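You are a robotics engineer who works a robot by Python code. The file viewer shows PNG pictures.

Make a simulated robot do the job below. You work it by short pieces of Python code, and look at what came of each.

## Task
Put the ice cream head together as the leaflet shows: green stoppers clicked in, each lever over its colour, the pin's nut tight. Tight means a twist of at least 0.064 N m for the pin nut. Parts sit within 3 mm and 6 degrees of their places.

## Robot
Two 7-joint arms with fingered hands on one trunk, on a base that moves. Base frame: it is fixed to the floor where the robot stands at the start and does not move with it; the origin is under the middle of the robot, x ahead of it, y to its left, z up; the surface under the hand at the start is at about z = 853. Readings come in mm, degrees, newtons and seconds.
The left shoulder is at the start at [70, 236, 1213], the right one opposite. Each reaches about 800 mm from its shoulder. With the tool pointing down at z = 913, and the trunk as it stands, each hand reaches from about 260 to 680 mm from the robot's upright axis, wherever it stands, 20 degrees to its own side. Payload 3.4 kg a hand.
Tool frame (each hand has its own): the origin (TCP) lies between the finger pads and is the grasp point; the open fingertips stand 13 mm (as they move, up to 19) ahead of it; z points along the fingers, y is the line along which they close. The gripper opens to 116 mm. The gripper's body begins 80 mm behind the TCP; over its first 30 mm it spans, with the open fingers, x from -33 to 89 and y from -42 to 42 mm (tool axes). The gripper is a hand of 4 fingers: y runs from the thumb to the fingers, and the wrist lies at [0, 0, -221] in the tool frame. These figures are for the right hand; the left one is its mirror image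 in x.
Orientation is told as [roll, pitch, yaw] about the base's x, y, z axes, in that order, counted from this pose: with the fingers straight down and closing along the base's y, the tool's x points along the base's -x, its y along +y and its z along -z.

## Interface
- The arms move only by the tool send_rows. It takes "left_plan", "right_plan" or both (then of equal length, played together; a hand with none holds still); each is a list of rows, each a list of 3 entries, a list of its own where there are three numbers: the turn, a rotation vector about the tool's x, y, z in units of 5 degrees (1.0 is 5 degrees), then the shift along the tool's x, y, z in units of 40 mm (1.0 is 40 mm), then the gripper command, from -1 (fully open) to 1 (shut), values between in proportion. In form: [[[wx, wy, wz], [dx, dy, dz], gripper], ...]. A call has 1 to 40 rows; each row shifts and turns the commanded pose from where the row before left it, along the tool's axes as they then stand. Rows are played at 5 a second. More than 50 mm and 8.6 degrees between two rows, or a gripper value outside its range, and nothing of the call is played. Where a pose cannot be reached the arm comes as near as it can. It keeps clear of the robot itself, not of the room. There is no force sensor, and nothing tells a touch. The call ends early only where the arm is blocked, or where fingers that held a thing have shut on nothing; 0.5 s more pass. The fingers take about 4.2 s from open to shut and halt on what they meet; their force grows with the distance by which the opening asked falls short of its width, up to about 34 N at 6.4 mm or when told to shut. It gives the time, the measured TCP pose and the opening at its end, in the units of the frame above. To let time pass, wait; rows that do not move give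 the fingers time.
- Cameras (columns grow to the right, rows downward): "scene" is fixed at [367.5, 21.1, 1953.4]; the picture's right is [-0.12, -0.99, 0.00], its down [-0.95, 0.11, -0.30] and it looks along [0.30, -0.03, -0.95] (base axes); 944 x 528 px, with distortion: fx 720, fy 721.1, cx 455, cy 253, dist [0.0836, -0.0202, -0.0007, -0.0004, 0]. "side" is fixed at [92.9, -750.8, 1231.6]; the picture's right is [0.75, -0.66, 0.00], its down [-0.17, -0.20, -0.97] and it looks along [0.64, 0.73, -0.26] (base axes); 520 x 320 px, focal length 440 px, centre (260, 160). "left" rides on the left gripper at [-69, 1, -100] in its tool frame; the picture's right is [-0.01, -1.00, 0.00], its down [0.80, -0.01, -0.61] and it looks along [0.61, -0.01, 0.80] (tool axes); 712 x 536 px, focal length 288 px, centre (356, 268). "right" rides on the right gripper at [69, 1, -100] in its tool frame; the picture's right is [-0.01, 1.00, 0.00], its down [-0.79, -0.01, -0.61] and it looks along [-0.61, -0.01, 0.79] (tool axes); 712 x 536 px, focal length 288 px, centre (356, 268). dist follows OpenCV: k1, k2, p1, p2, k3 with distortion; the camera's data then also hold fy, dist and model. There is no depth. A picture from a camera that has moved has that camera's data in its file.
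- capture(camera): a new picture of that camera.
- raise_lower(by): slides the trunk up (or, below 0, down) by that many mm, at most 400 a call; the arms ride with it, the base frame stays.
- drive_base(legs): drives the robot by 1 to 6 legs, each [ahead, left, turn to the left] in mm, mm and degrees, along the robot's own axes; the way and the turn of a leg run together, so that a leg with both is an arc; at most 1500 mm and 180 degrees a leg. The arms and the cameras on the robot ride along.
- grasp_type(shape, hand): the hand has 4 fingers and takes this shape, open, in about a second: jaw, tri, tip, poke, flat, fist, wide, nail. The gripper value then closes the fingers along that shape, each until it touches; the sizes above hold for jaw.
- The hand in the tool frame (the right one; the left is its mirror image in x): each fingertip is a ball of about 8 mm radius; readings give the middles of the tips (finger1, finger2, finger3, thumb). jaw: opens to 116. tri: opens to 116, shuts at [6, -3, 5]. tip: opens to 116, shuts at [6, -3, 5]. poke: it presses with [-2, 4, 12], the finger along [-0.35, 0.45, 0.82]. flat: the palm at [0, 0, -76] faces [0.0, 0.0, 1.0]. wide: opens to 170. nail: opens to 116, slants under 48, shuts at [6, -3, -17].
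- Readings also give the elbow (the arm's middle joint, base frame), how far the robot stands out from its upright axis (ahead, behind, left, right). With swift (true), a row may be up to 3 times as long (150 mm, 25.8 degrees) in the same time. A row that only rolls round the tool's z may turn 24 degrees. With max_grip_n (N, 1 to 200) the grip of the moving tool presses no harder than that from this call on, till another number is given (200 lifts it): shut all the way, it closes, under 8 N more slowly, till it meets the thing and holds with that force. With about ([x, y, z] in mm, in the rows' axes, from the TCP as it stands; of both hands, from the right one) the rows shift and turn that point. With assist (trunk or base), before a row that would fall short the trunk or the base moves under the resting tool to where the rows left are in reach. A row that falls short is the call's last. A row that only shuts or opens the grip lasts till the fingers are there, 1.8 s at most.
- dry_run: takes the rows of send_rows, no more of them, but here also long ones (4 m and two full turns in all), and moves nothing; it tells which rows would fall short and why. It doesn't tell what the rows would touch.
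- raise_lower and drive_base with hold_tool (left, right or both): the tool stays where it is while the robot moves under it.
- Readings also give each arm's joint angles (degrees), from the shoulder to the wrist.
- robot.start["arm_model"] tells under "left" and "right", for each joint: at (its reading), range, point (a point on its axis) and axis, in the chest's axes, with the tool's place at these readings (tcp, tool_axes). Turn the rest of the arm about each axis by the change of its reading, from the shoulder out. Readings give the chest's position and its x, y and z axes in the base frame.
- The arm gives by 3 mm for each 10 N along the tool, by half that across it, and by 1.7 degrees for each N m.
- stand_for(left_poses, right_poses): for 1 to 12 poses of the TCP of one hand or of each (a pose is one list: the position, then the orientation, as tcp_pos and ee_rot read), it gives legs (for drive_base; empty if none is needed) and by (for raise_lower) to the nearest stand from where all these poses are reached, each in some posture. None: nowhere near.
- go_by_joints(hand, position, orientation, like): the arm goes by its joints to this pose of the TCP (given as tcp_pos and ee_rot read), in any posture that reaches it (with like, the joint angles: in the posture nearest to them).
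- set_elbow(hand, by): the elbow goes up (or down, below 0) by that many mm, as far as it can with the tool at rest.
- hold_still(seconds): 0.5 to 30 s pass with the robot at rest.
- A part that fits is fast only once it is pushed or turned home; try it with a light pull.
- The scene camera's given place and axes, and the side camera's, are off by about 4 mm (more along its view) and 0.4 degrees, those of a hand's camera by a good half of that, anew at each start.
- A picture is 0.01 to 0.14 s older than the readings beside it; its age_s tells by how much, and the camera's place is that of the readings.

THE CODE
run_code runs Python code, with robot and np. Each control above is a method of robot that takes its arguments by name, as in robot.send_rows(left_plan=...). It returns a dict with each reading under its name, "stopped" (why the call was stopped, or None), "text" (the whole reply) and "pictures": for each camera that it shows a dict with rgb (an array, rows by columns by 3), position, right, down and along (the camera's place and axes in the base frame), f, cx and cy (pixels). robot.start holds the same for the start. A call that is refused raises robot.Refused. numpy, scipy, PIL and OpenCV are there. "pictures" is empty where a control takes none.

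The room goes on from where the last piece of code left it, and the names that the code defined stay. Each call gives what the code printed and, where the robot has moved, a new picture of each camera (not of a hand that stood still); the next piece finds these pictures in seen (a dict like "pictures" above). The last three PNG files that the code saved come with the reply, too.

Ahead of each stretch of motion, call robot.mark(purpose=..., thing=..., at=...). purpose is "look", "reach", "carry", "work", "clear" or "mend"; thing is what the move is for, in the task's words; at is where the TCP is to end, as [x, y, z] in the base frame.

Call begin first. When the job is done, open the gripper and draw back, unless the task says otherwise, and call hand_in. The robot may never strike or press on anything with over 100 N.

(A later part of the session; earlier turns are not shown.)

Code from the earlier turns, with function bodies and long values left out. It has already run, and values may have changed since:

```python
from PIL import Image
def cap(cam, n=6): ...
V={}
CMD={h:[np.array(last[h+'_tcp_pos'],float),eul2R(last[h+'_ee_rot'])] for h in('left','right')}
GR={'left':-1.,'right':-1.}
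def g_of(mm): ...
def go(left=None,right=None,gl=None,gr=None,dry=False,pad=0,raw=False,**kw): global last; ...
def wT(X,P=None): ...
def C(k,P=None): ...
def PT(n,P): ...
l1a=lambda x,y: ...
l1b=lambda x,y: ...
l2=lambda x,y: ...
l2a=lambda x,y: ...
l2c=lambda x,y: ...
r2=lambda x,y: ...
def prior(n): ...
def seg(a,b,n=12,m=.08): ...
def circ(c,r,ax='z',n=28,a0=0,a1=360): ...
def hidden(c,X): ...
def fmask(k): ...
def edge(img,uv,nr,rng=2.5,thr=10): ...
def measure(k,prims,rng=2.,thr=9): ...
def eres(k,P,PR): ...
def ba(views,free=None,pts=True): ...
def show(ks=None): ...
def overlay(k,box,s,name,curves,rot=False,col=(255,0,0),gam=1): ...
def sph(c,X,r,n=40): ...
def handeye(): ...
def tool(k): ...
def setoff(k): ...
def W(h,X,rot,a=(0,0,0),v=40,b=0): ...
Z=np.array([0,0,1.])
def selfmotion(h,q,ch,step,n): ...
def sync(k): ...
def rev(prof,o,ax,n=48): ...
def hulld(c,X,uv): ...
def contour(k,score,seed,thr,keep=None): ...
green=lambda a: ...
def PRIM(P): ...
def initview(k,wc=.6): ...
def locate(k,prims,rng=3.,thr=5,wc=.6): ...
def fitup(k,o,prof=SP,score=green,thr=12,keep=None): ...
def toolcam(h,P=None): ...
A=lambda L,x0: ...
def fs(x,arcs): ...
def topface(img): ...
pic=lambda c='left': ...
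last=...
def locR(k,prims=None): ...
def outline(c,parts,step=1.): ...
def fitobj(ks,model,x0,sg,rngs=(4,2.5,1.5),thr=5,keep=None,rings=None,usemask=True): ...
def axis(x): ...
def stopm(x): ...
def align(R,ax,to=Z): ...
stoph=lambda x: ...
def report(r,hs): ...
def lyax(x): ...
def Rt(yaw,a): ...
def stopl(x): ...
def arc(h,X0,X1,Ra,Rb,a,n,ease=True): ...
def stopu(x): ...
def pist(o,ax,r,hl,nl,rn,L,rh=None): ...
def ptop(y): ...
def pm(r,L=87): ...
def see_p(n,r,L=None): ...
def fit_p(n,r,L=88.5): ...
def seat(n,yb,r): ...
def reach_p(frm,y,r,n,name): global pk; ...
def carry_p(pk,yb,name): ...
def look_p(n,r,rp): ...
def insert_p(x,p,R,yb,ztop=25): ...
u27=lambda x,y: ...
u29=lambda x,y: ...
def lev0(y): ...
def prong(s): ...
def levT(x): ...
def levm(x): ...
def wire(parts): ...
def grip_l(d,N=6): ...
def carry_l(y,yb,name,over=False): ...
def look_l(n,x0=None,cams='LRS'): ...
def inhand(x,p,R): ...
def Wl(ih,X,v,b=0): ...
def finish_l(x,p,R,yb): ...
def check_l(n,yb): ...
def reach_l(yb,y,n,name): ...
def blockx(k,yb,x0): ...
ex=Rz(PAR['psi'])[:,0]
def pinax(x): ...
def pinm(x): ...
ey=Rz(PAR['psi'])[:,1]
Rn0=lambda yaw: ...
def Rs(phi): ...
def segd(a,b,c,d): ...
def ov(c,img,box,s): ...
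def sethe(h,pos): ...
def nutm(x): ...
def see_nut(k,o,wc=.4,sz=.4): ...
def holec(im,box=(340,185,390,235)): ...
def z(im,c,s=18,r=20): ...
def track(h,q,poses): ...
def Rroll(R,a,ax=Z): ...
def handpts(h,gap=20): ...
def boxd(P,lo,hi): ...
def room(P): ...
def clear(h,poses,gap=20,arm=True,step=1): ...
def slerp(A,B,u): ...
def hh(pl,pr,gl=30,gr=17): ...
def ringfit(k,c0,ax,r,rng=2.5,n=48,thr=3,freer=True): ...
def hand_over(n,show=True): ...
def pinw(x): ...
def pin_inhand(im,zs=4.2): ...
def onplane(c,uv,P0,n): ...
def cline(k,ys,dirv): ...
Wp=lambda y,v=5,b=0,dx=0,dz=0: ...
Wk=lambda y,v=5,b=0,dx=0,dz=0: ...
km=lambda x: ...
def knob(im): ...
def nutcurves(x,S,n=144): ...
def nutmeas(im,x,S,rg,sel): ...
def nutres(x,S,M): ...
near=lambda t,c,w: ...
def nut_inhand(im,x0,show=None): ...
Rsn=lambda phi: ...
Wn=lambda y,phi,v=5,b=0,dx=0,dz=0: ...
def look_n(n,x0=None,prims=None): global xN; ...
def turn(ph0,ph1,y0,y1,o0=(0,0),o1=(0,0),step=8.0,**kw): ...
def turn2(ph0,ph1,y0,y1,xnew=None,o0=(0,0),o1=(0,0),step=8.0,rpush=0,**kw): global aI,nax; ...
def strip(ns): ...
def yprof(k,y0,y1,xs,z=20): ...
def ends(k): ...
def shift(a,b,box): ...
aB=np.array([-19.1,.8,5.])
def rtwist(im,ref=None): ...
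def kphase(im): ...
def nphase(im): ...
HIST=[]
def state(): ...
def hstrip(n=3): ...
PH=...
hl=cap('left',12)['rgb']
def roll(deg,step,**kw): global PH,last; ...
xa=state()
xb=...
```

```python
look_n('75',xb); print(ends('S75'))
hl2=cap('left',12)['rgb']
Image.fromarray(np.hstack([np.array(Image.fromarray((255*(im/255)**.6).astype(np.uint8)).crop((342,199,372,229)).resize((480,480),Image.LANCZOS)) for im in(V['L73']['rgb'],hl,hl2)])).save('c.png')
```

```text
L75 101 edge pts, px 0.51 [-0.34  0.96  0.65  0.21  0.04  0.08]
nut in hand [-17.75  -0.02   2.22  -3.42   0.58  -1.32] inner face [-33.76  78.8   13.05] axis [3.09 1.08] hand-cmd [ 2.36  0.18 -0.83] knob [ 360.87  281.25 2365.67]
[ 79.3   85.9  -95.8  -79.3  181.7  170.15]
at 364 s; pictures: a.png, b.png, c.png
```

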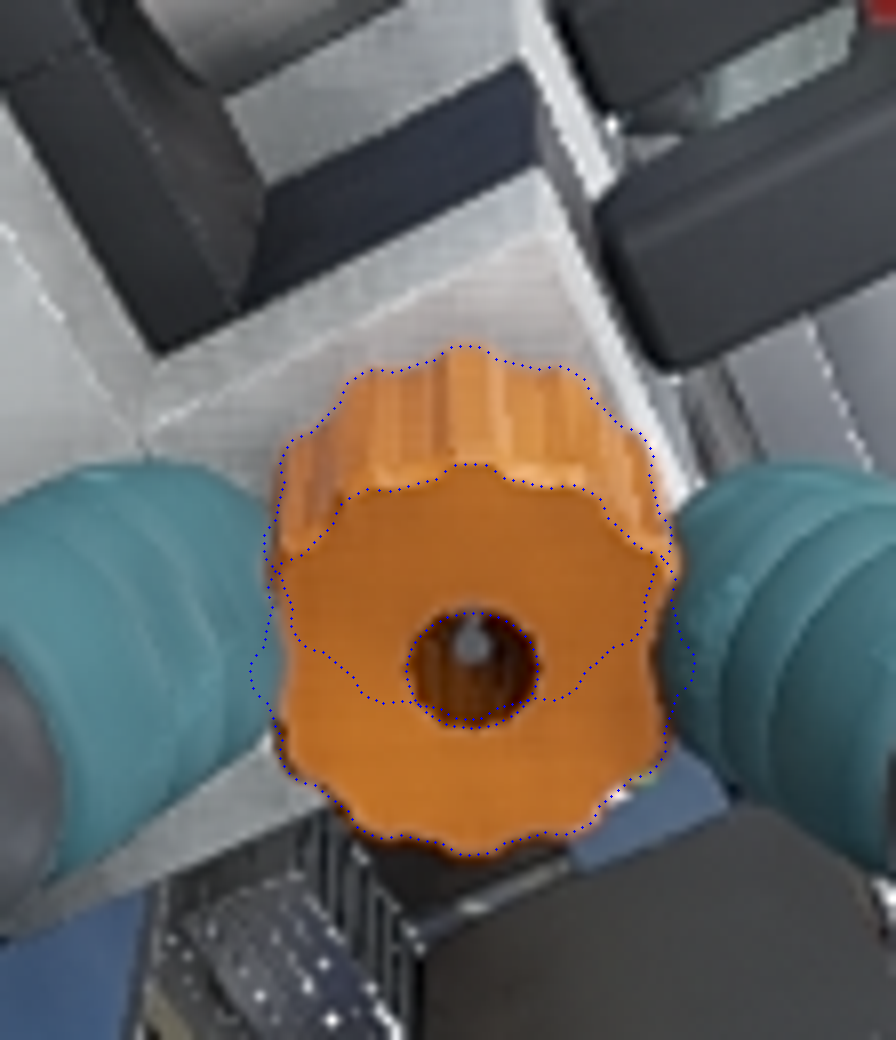

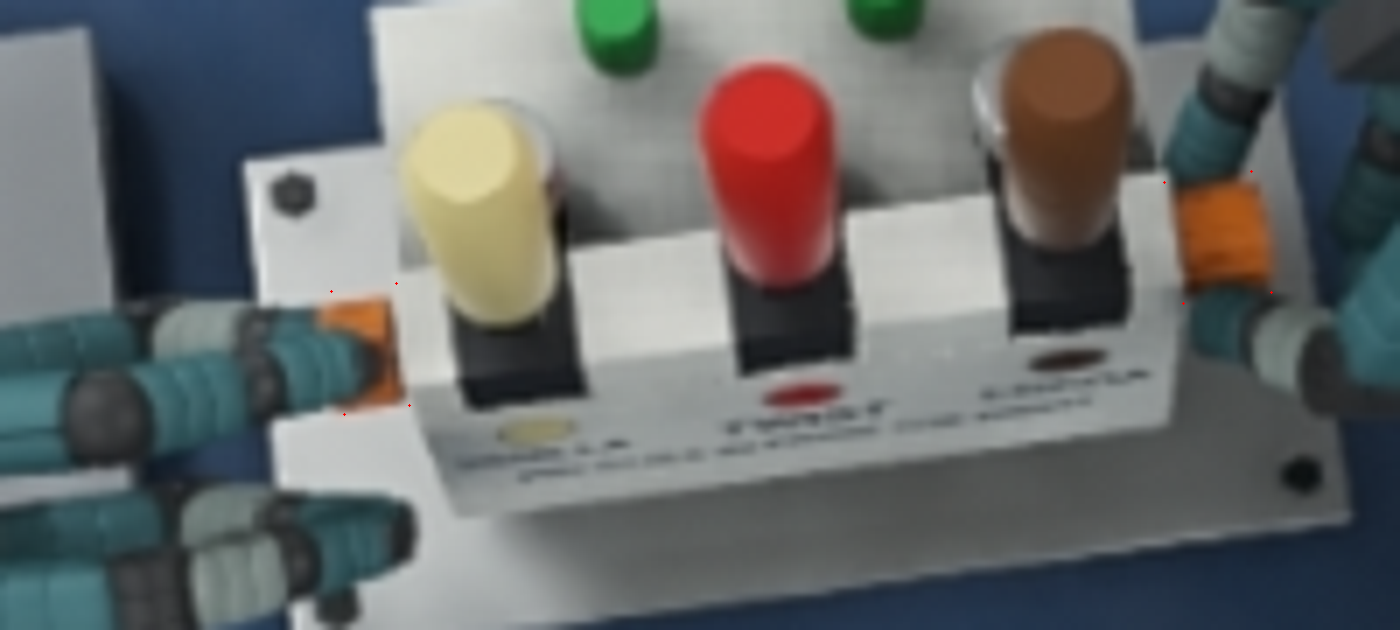

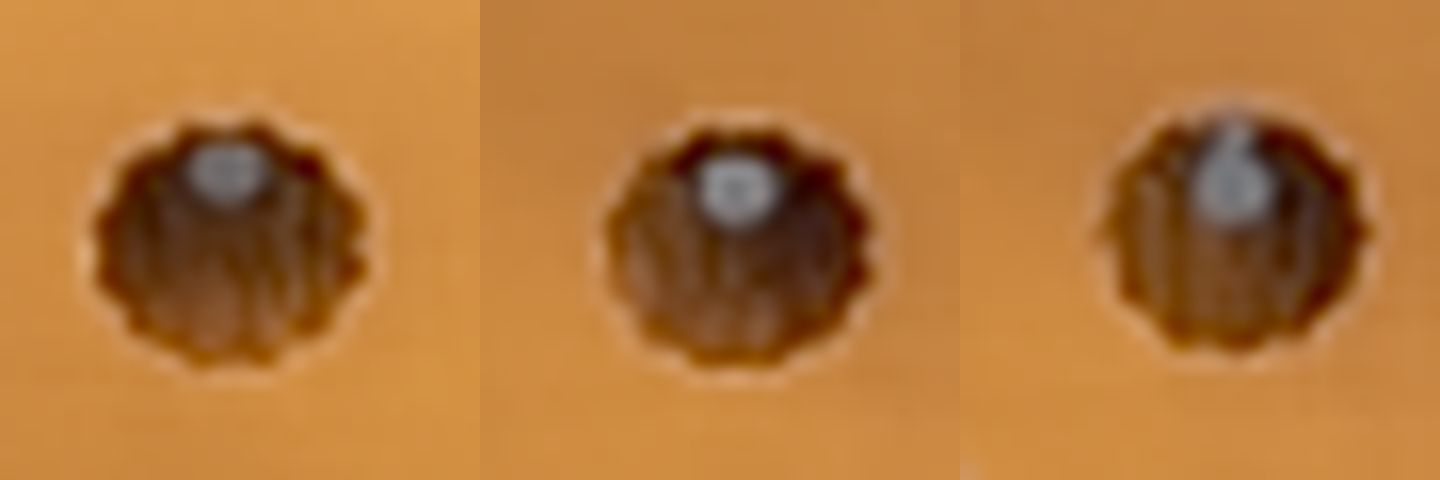

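```python
go(gl=29); roll(-315,8.1)
go(left=[Wn(89.6,PH,dx=.5)],gl=0,max_grip_n=9,pad=5); xa=state()
for d_ in(70,45,45,45,45,45):
    roll(d_,8.2); xb=state()
    if abs((xb[5]-xa[5]+15)%30-15)>3 or abs((kphase(HIST[-1][2])+1+15)%30-15)>3 or abs(rtwist(HIST[-1][2])[0][1]+.03)>.04: break
hstrip()
```

```text
1 rows, clock 365.2
  left [666.2, 114.2, 983.6] off [2.6 1.3 0.2] [ 0.1 -0.1  0.1] gap 29.3 tips yz [[24.9, 5.2], [20.8, 4.2], [-20.9, 4.0], [-23.4, 4.5]] q [  18   52  -44   84  -28   69 -140]
40 rows, clock 373.7
  left [676.2, 114.2, 973.3] off [ 1.9  1.1 -0.2] [-0.1  0.2  0.2] gap 28.5 tips yz [[22.9, 4.8], [21.4, 3.3], [-22.0, 4.3], [-21.9, 4.7]] q [  58   55 -104   79   10   67  150]
6 rows, clock 376.7
  left [676.1, 114.1, 973.2] off [ 1.6  1.4 -0.3] [-0.1  0.1  0.2] gap 12.5 tips yz [[16.1, 3.9], [6.1, 4.1], [-5.6, 4.2], [-16.4, 4.1]] q [  58   55 -104   79   10   67  150]
phi -378 nut [-17.24  -0.46   3.69  -2.98   0.17  13.78] knob [360.82 281.27] -1.1 twist ([-0.001, -0.027, 0.004], 80, np.float64(0.054))
10 rows, clock 379.3
  left [696.7, 114.0, 978.5] off [ 1.   1.  -0.5] [0.1 0.1 0.1] gap 12.0 tips yz [[15.6, 4.2], [6.1, 4.1], [-5.6, 4.2], [-16.4, 4.1]] q [ 52  53 -91  74   2  68  88]
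phi -308 nut [-18.01   0.03   2.96  -2.91   0.   -16.27] knob [360.92 281.11] -0.9 twist ([-0.013, -0.02, -0.007], 80, np.float64(0.068))
7 rows, clock 381.2
  left [701.4, 113.8, 993.0] off [1.2 0.6 0.1] [ 0.3  0.1 -0.1] gap 11.9 tips yz [[15.6, 4.2], [6.1, 4.1], [-5.6, 4.2], [-16.4, 4.1]] q [ 48  54 -84  76  -3  68  48]
phi -263 nut [-17.76  -0.13   3.7   -3.47  -0.05  12.15] knob [361.43 281.14] -4.2 twist ([-0.008, -0.061, 0.002], 80, np.float64(0.136))
at 381 s; pictures: scene, left, side, c.png
```

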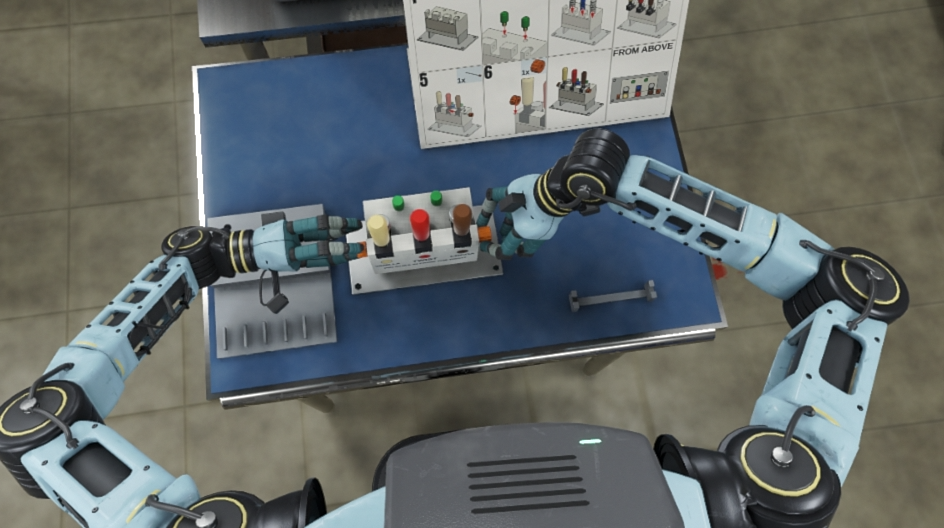

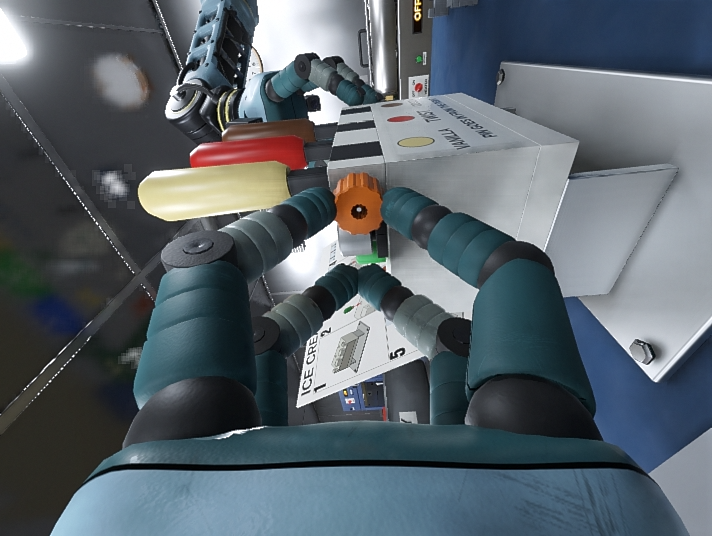

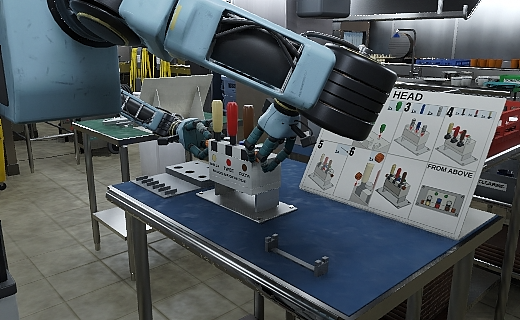

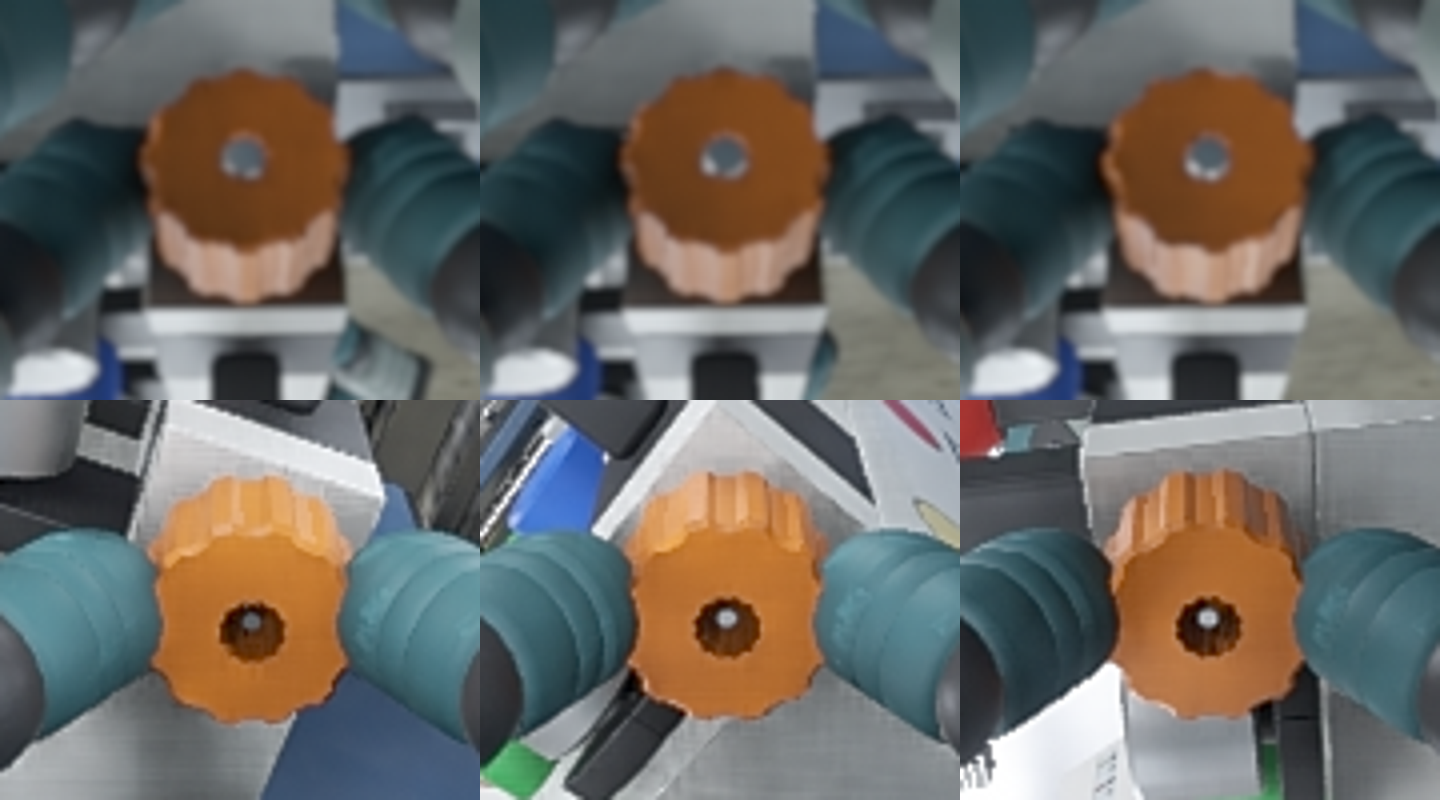

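```python
def tighten(d,N,dy=0):
    global PH
    p,R=CMD['left']; X=p+R@aB; n=int(np.ceil(d/5))
    ps=[(X+ey*dy*(i+1)/n-Rroll(R,d*(i+1)/n)@aB,Rroll(R,d*(i+1)/n),0) for i in range(n)]
    go(left=ps,right=[(CMD['right'][0],CMD['right'][1],0)],raw=True,max_grip_n=N); PH+=d; return state()
xb=tighten(14,18,-.7)
hstrip()
```

```text
3 rows, clock 382.3
  left [701.2, 113.5, 997.9] off [1.9 1.  0.4] [-0.1  0.2  0. ] gap 12.5 tips yz [[15.2, 4.9], [5.2, 2.6], [-4.9, 2.9], [-14.5, 3.6]] q [ 46  55 -80  77  -5  67  35]
  right [686.8, -85.7, 985.3] off [-0.8 -2.2 -0.8] [-0.2 -0.2 -0.1] gap 5.4 tips yz [[8.2, 3.8], [17.7, 5.2], [-15.9, 4.6], [-4.7, 4.5]] q [ 56  45 -68 108 -97  71  54]
phi -249 nut [-17.57  -0.03   3.2   -4.14   0.38  15.24] knob [362.12 281.13] 13.0 twist ([-0.012, -0.067, -0.002], 80, np.float64(0.126))
at 382 s; pictures: scene, left, side, c.png
```

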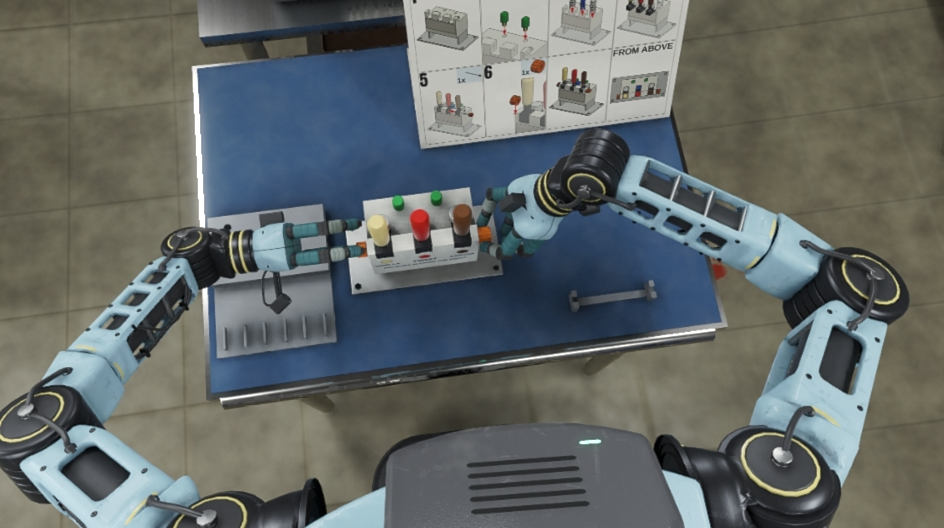

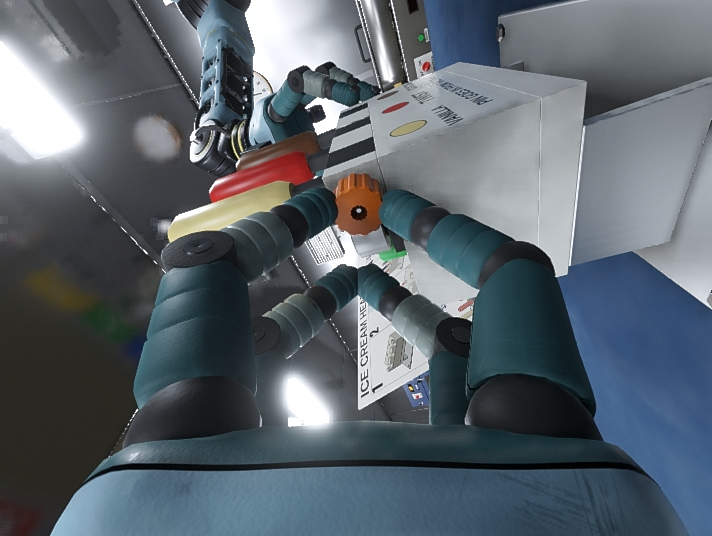

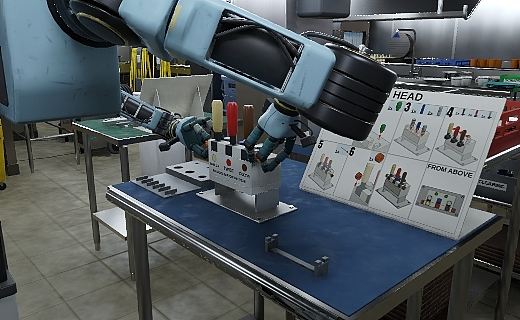

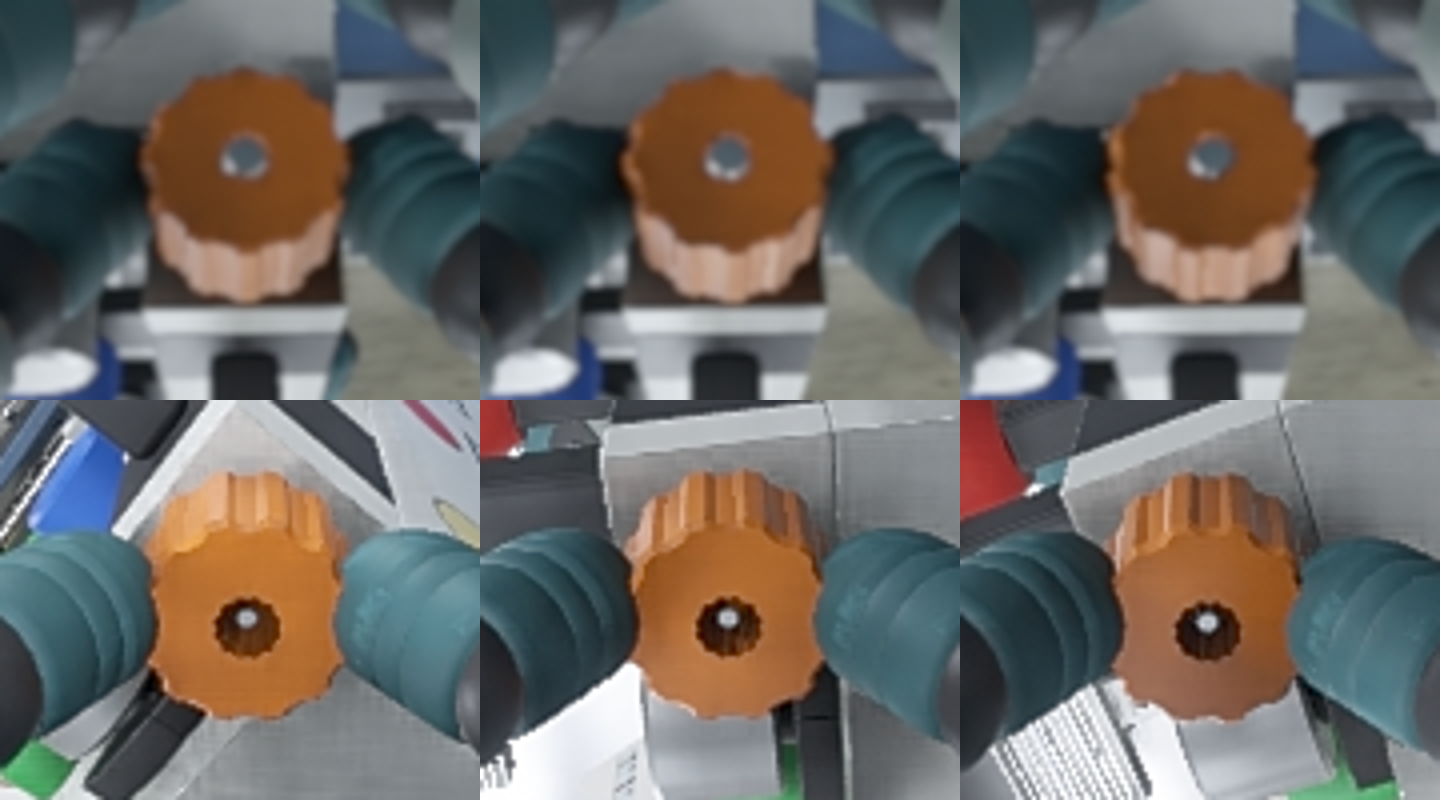

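```python
go(right=[(CMD['right'][0],CMD['right'][1],0)],raw=True,gr=0,max_grip_n=22,pad=3); xb=state()
hstrip()
Image.fromarray(np.clip(128+3*(HIST[-1][2]-HIST[-2][2]),0,255).astype(np.uint8)).save('a.png')
```

```text
4 rows, clock 383.2
  right [686.7, -85.7, 985.3] off [-0.9 -2.2 -0.8] [-0.2 -0.2 -0.1] gap 5.1 tips yz [[8.2, 3.8], [17.7, 5.2], [-16.5, 5.7], [-4.7, 4.5]] q [ 56  45 -68 108 -97  71  54]
phi -249 nut [-17.61  -0.02   3.26  -4.1   -0.26  15.53] knob [362.1  281.04] 12.3 twist ([-0.011, -0.052, -0.002], 80, np.float64(0.11))
at 383 s; pictures: scene, side, c.png, a.png
```

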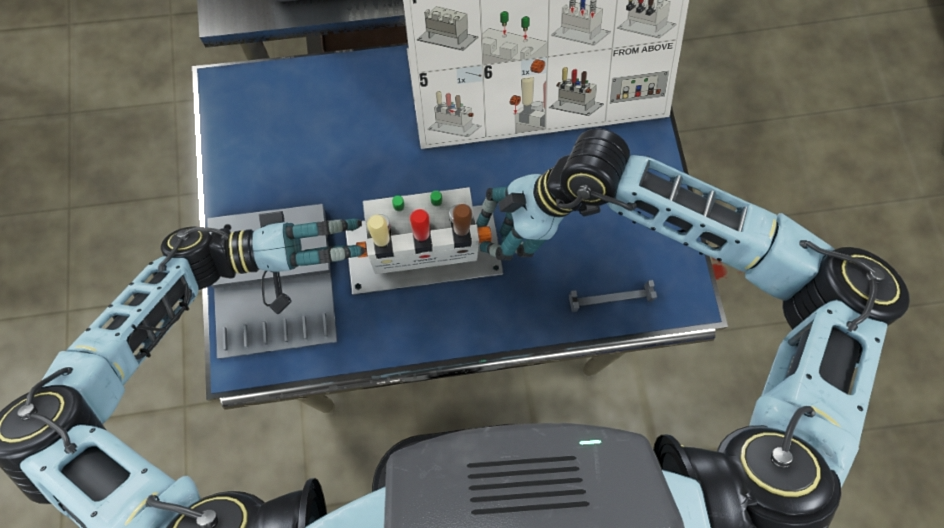

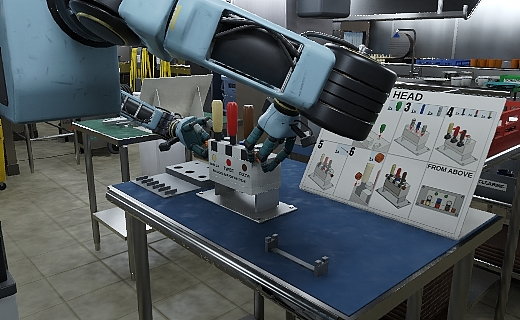

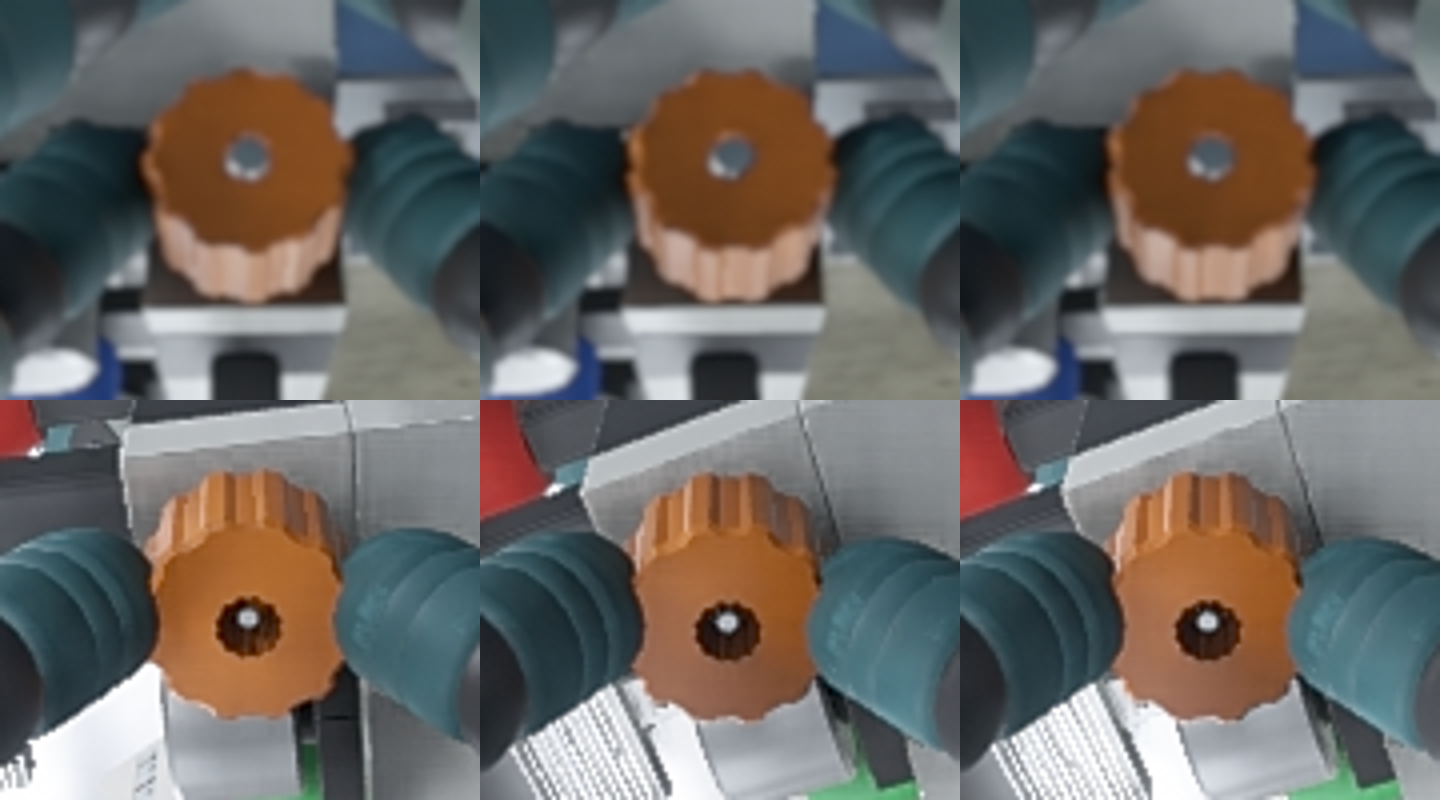

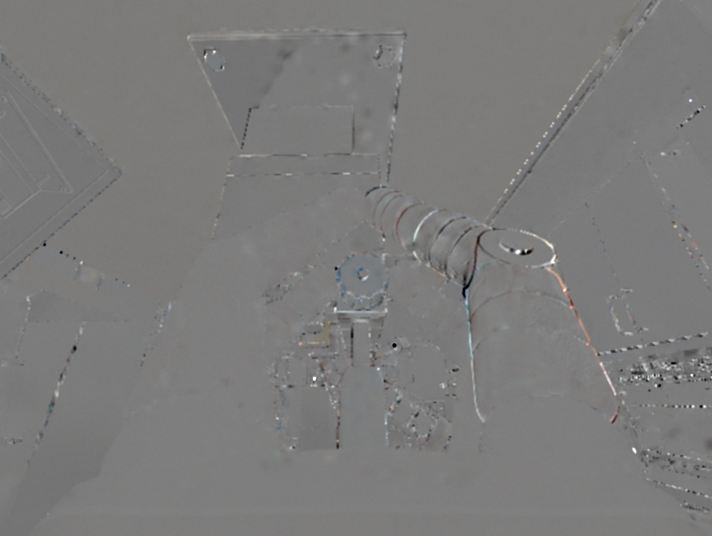

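```python
robot.mark(purpose='work',thing="the pin's knob",at=CMD['right'][0].round().tolist())
go(gr=25)
go(right=[(CMD['right'][0]-ey*1.5-Z*.7-ex*.5,None,2)]); Rfree=cap('right',16)['rgb']
go(gr=0,max_grip_n=22,pad=3); Rref=cap('right',16)['rgb']; xb=state(); print(rtwist(Rref,Rfree))
hstrip()
Image.fromarray(np.clip(128+3*(HIST[-1][2]-HIST[-2][2]),0,255).astype(np.uint8)).save('a.png')
```

```text
1 rows, clock 384.2
  right [686.7, -85.8, 985.3] off [-0.9 -2.3 -0.8] [-0.  -0.2  0. ] gap 23.7 tips yz [[20.5, 5.1], [20.7, 5.3], [-21.8, 5.2], [-19.6, 5.5]] q [ 56  45 -68 108 -97  71  54]
1 rows, clock 384.8
  right [685.7, -87.8, 986.4] off [-1.4 -2.8  1. ] [-0.  -0.2  0. ] gap 23.8 tips yz [[20.2, 5.4], [20.7, 5.3], [-21.8, 5.2], [-20.6, 4.7]] q [ 56  46 -68 108 -97  71  54]
4 rows, clock 387.0
  right [685.7, -87.9, 986.3] off [-1.4 -2.9  0.9] [-0.  -0.2  0. ] gap 3.8 tips yz [[8.3, 3.7], [17.1, 4.9], [-16.4, 4.7], [-5.0, 3.9]] q [ 56  46 -68 108 -97  71  54]
phi -249 nut [-18.09  -0.05   2.89  -3.88  -0.17 -14.84] knob [360.6  283.78] 13.5 twist ([0.003, -0.004, 0.001], 80, np.float64(0.014))
([-0.029, 0.027, 0.005], 80, np.float64(0.06))
at 387 s; pictures: scene, side, c.png, a.png
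```

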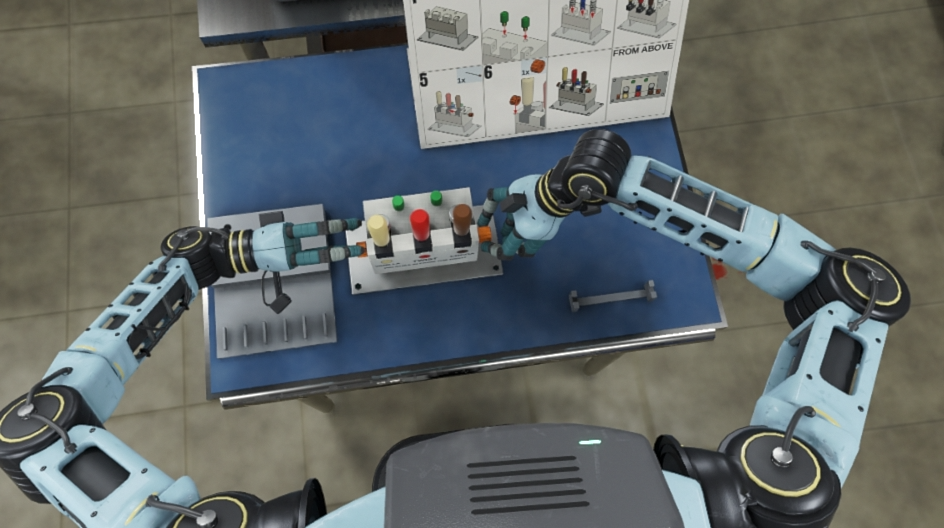

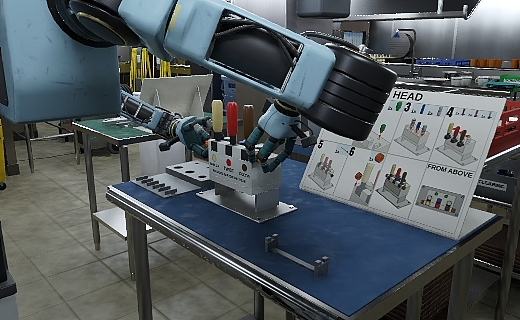

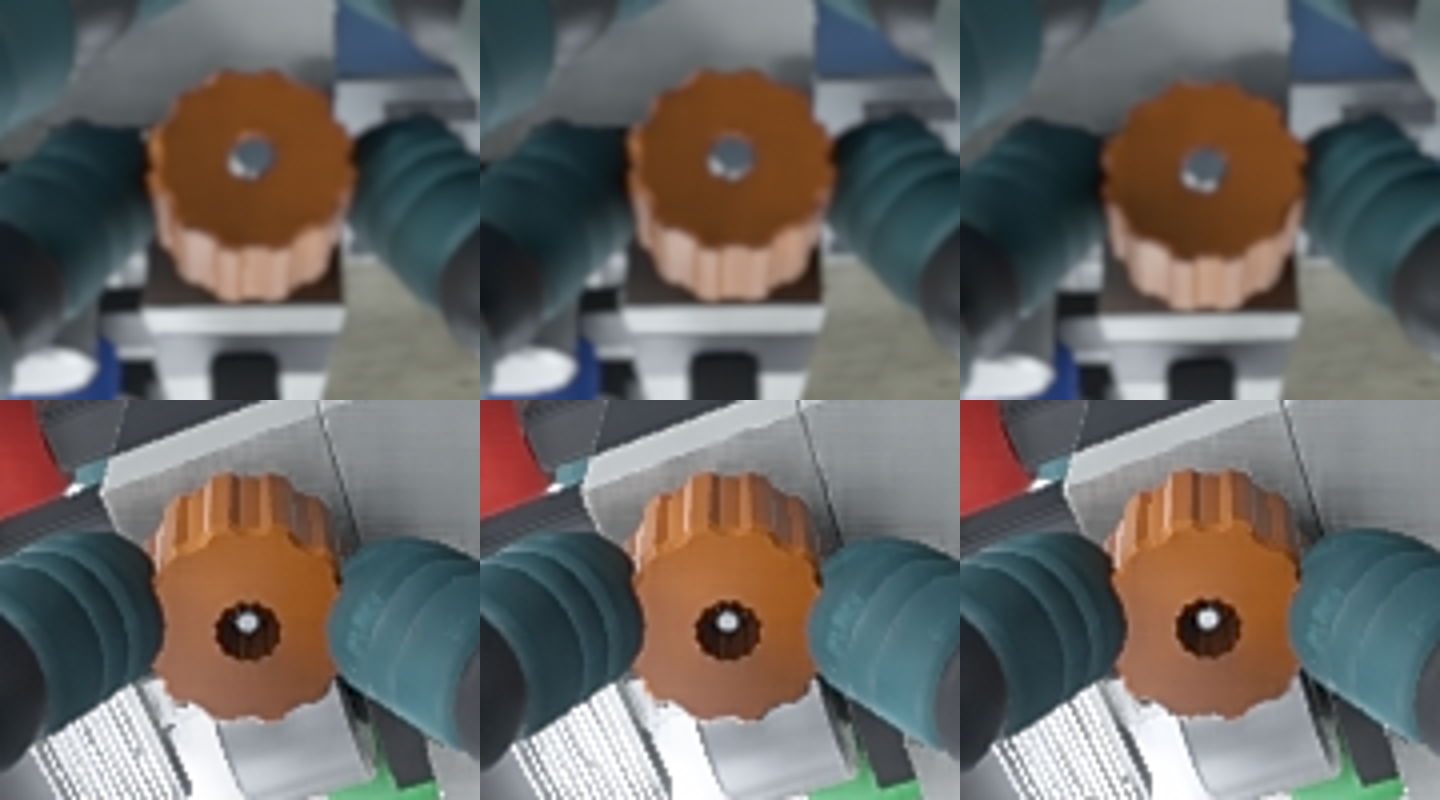

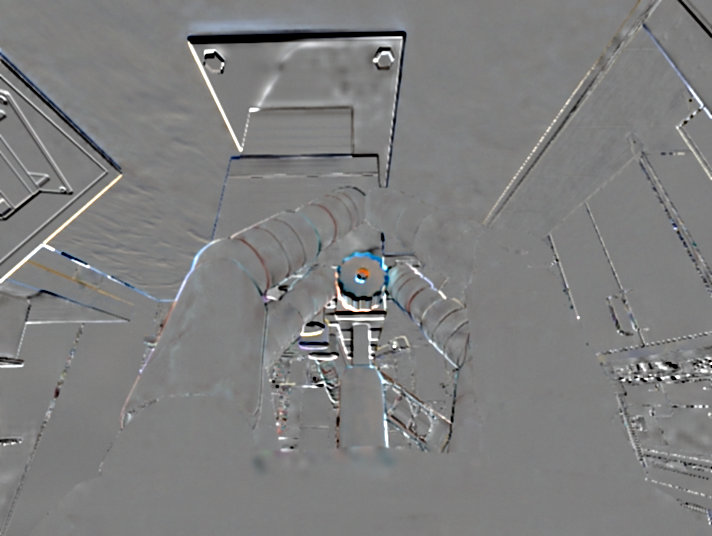

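```python
robot.mark(purpose='work',thing="the pin's nut",at=CMD['left'][0].round().tolist())
roll(14,5); xb=state(); print(rtwist(HIST[-1][2],Rfree), last['right_fingertips'])
hstrip()
Image.fromarray(np.clip(128+3*(HIST[-1][2]-HIST[-2][2]),0,255).astype(np.uint8)).save('a.png')
```

```text
4 rows, clock 388.3
  left [698.6, 114.3, 1001.8] off [1.3 1.8 0.1] [-0.   0.  -0.2] gap 12.4 tips yz [[15.2, 4.9], [5.2, 2.6], [-4.9, 2.9], [-15.3, 4.8]] q [ 44  55 -77  79  -7  67  23]
phi -235 nut [-18.13  -0.07   2.96  -3.96  -0.62 -15.41] knob [361.04 283.  ] -0.8 twist ([-0.012, -0.022, -0.009], 80, np.float64(0.099))
([-0.039, 0.003, -0.008], 80, np.float64(0.126)) [[18.7, 8.3, 3.7], [-18.6, 17.1, 4.9], [-18.3, -16.4, 4.7], [19.2, -5.0, 3.9]]
at 388 s; pictures: scene, left, side, c.png, a.png
```

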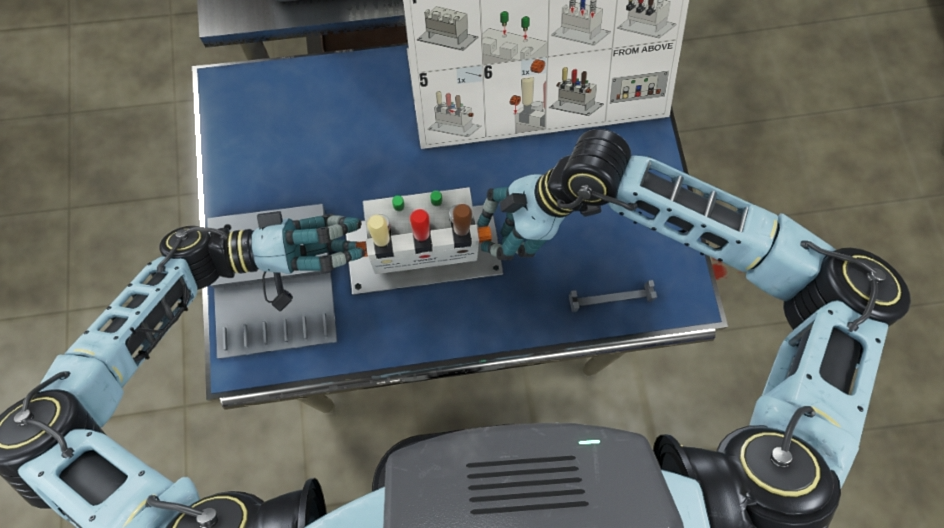

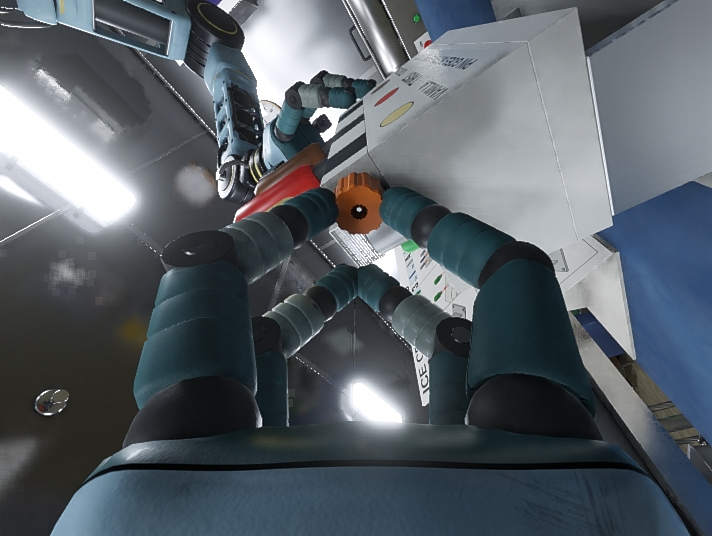

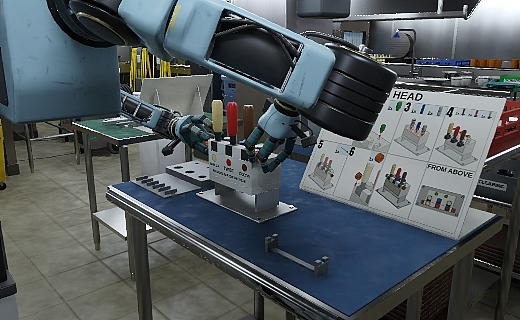

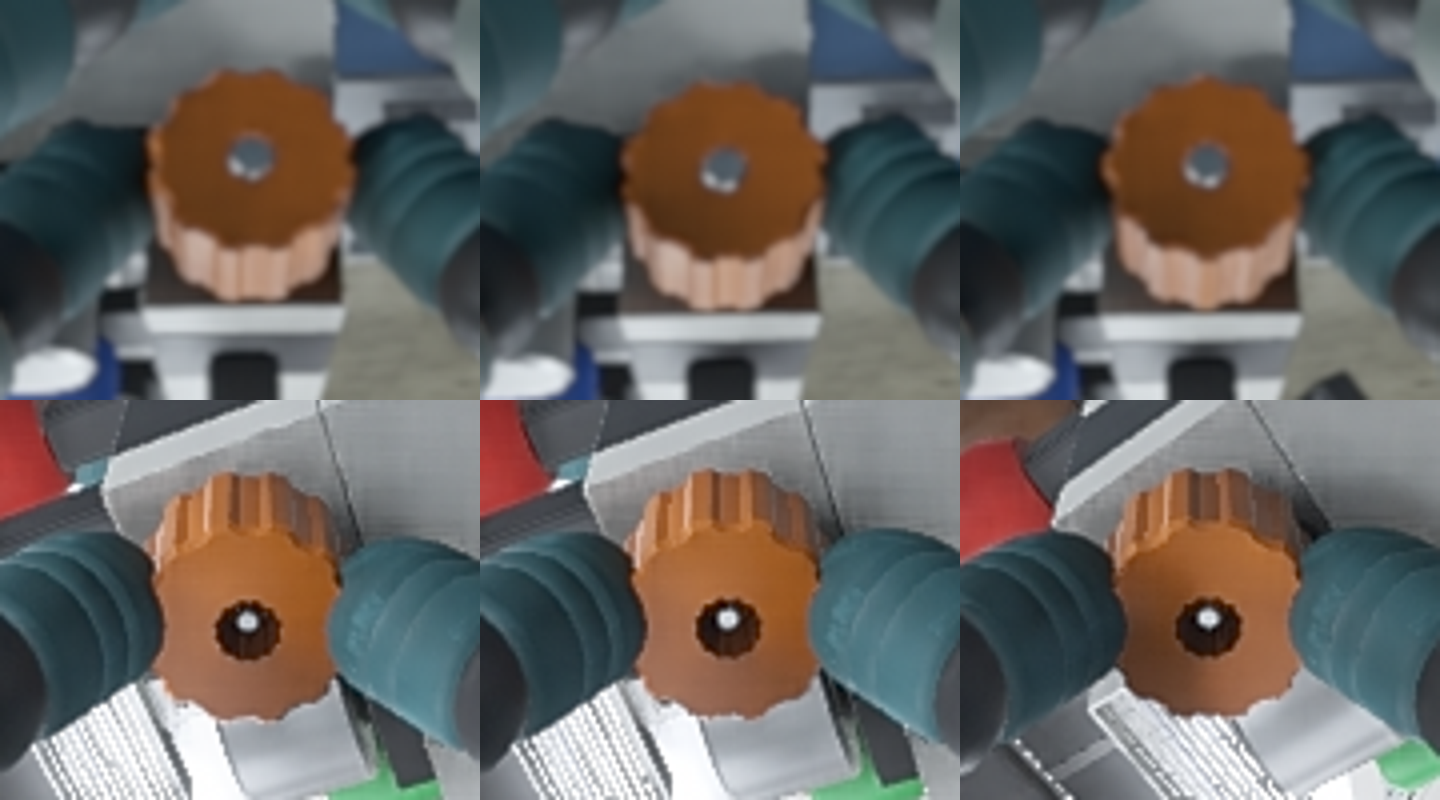

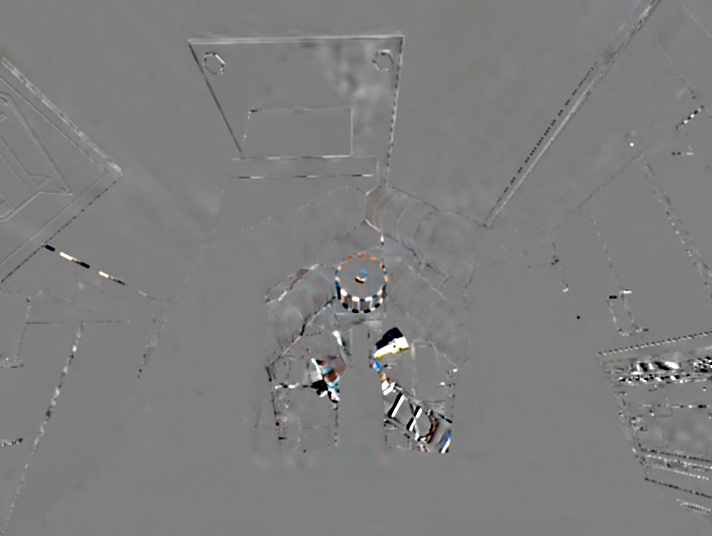

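```python
go(right=[(CMD['right'][0],CMD['right'][1],0)],raw=True,gr=0,max_grip_n=200,pad=4); xb=state(); print(last['right_fingertips'])
hstrip()
Image.fromarray(np.clip(128+3*(HIST[-1][2]-HIST[-2][2]),0,255).astype(np.uint8)).save('a.png')
Image.fromarray(np.hstack([HIST[-6][1],HIST[-1][1]])[150:470].astype(np.uint8)).save('b.png')
```

```text
5 rows, clock 389.4
  right [685.8, -87.8, 986.3] off [-1.3 -2.8  0.9] [-0.  -0.2  0. ] gap 3.8 tips yz [[8.3, 3.7], [17.1, 4.9], [-16.4, 4.7], [-5.0, 3.9]] q [ 56  46 -68 108 -97  71  54]
phi -235 nut [-18.11  -0.06   2.95  -3.91  -0.36 -16.06] knob [361.02 282.96] -0.8 twist ([-0.007, -0.031, -0.007], 80, np.float64(0.102))
[[18.7, 8.3, 3.7], [-18.6, 17.1, 4.9], [-18.3, -16.4, 4.7], [19.2, -5.0, 3.9]]
at 389 s; pictures: scene, side, c.png, a.png, b.png
```

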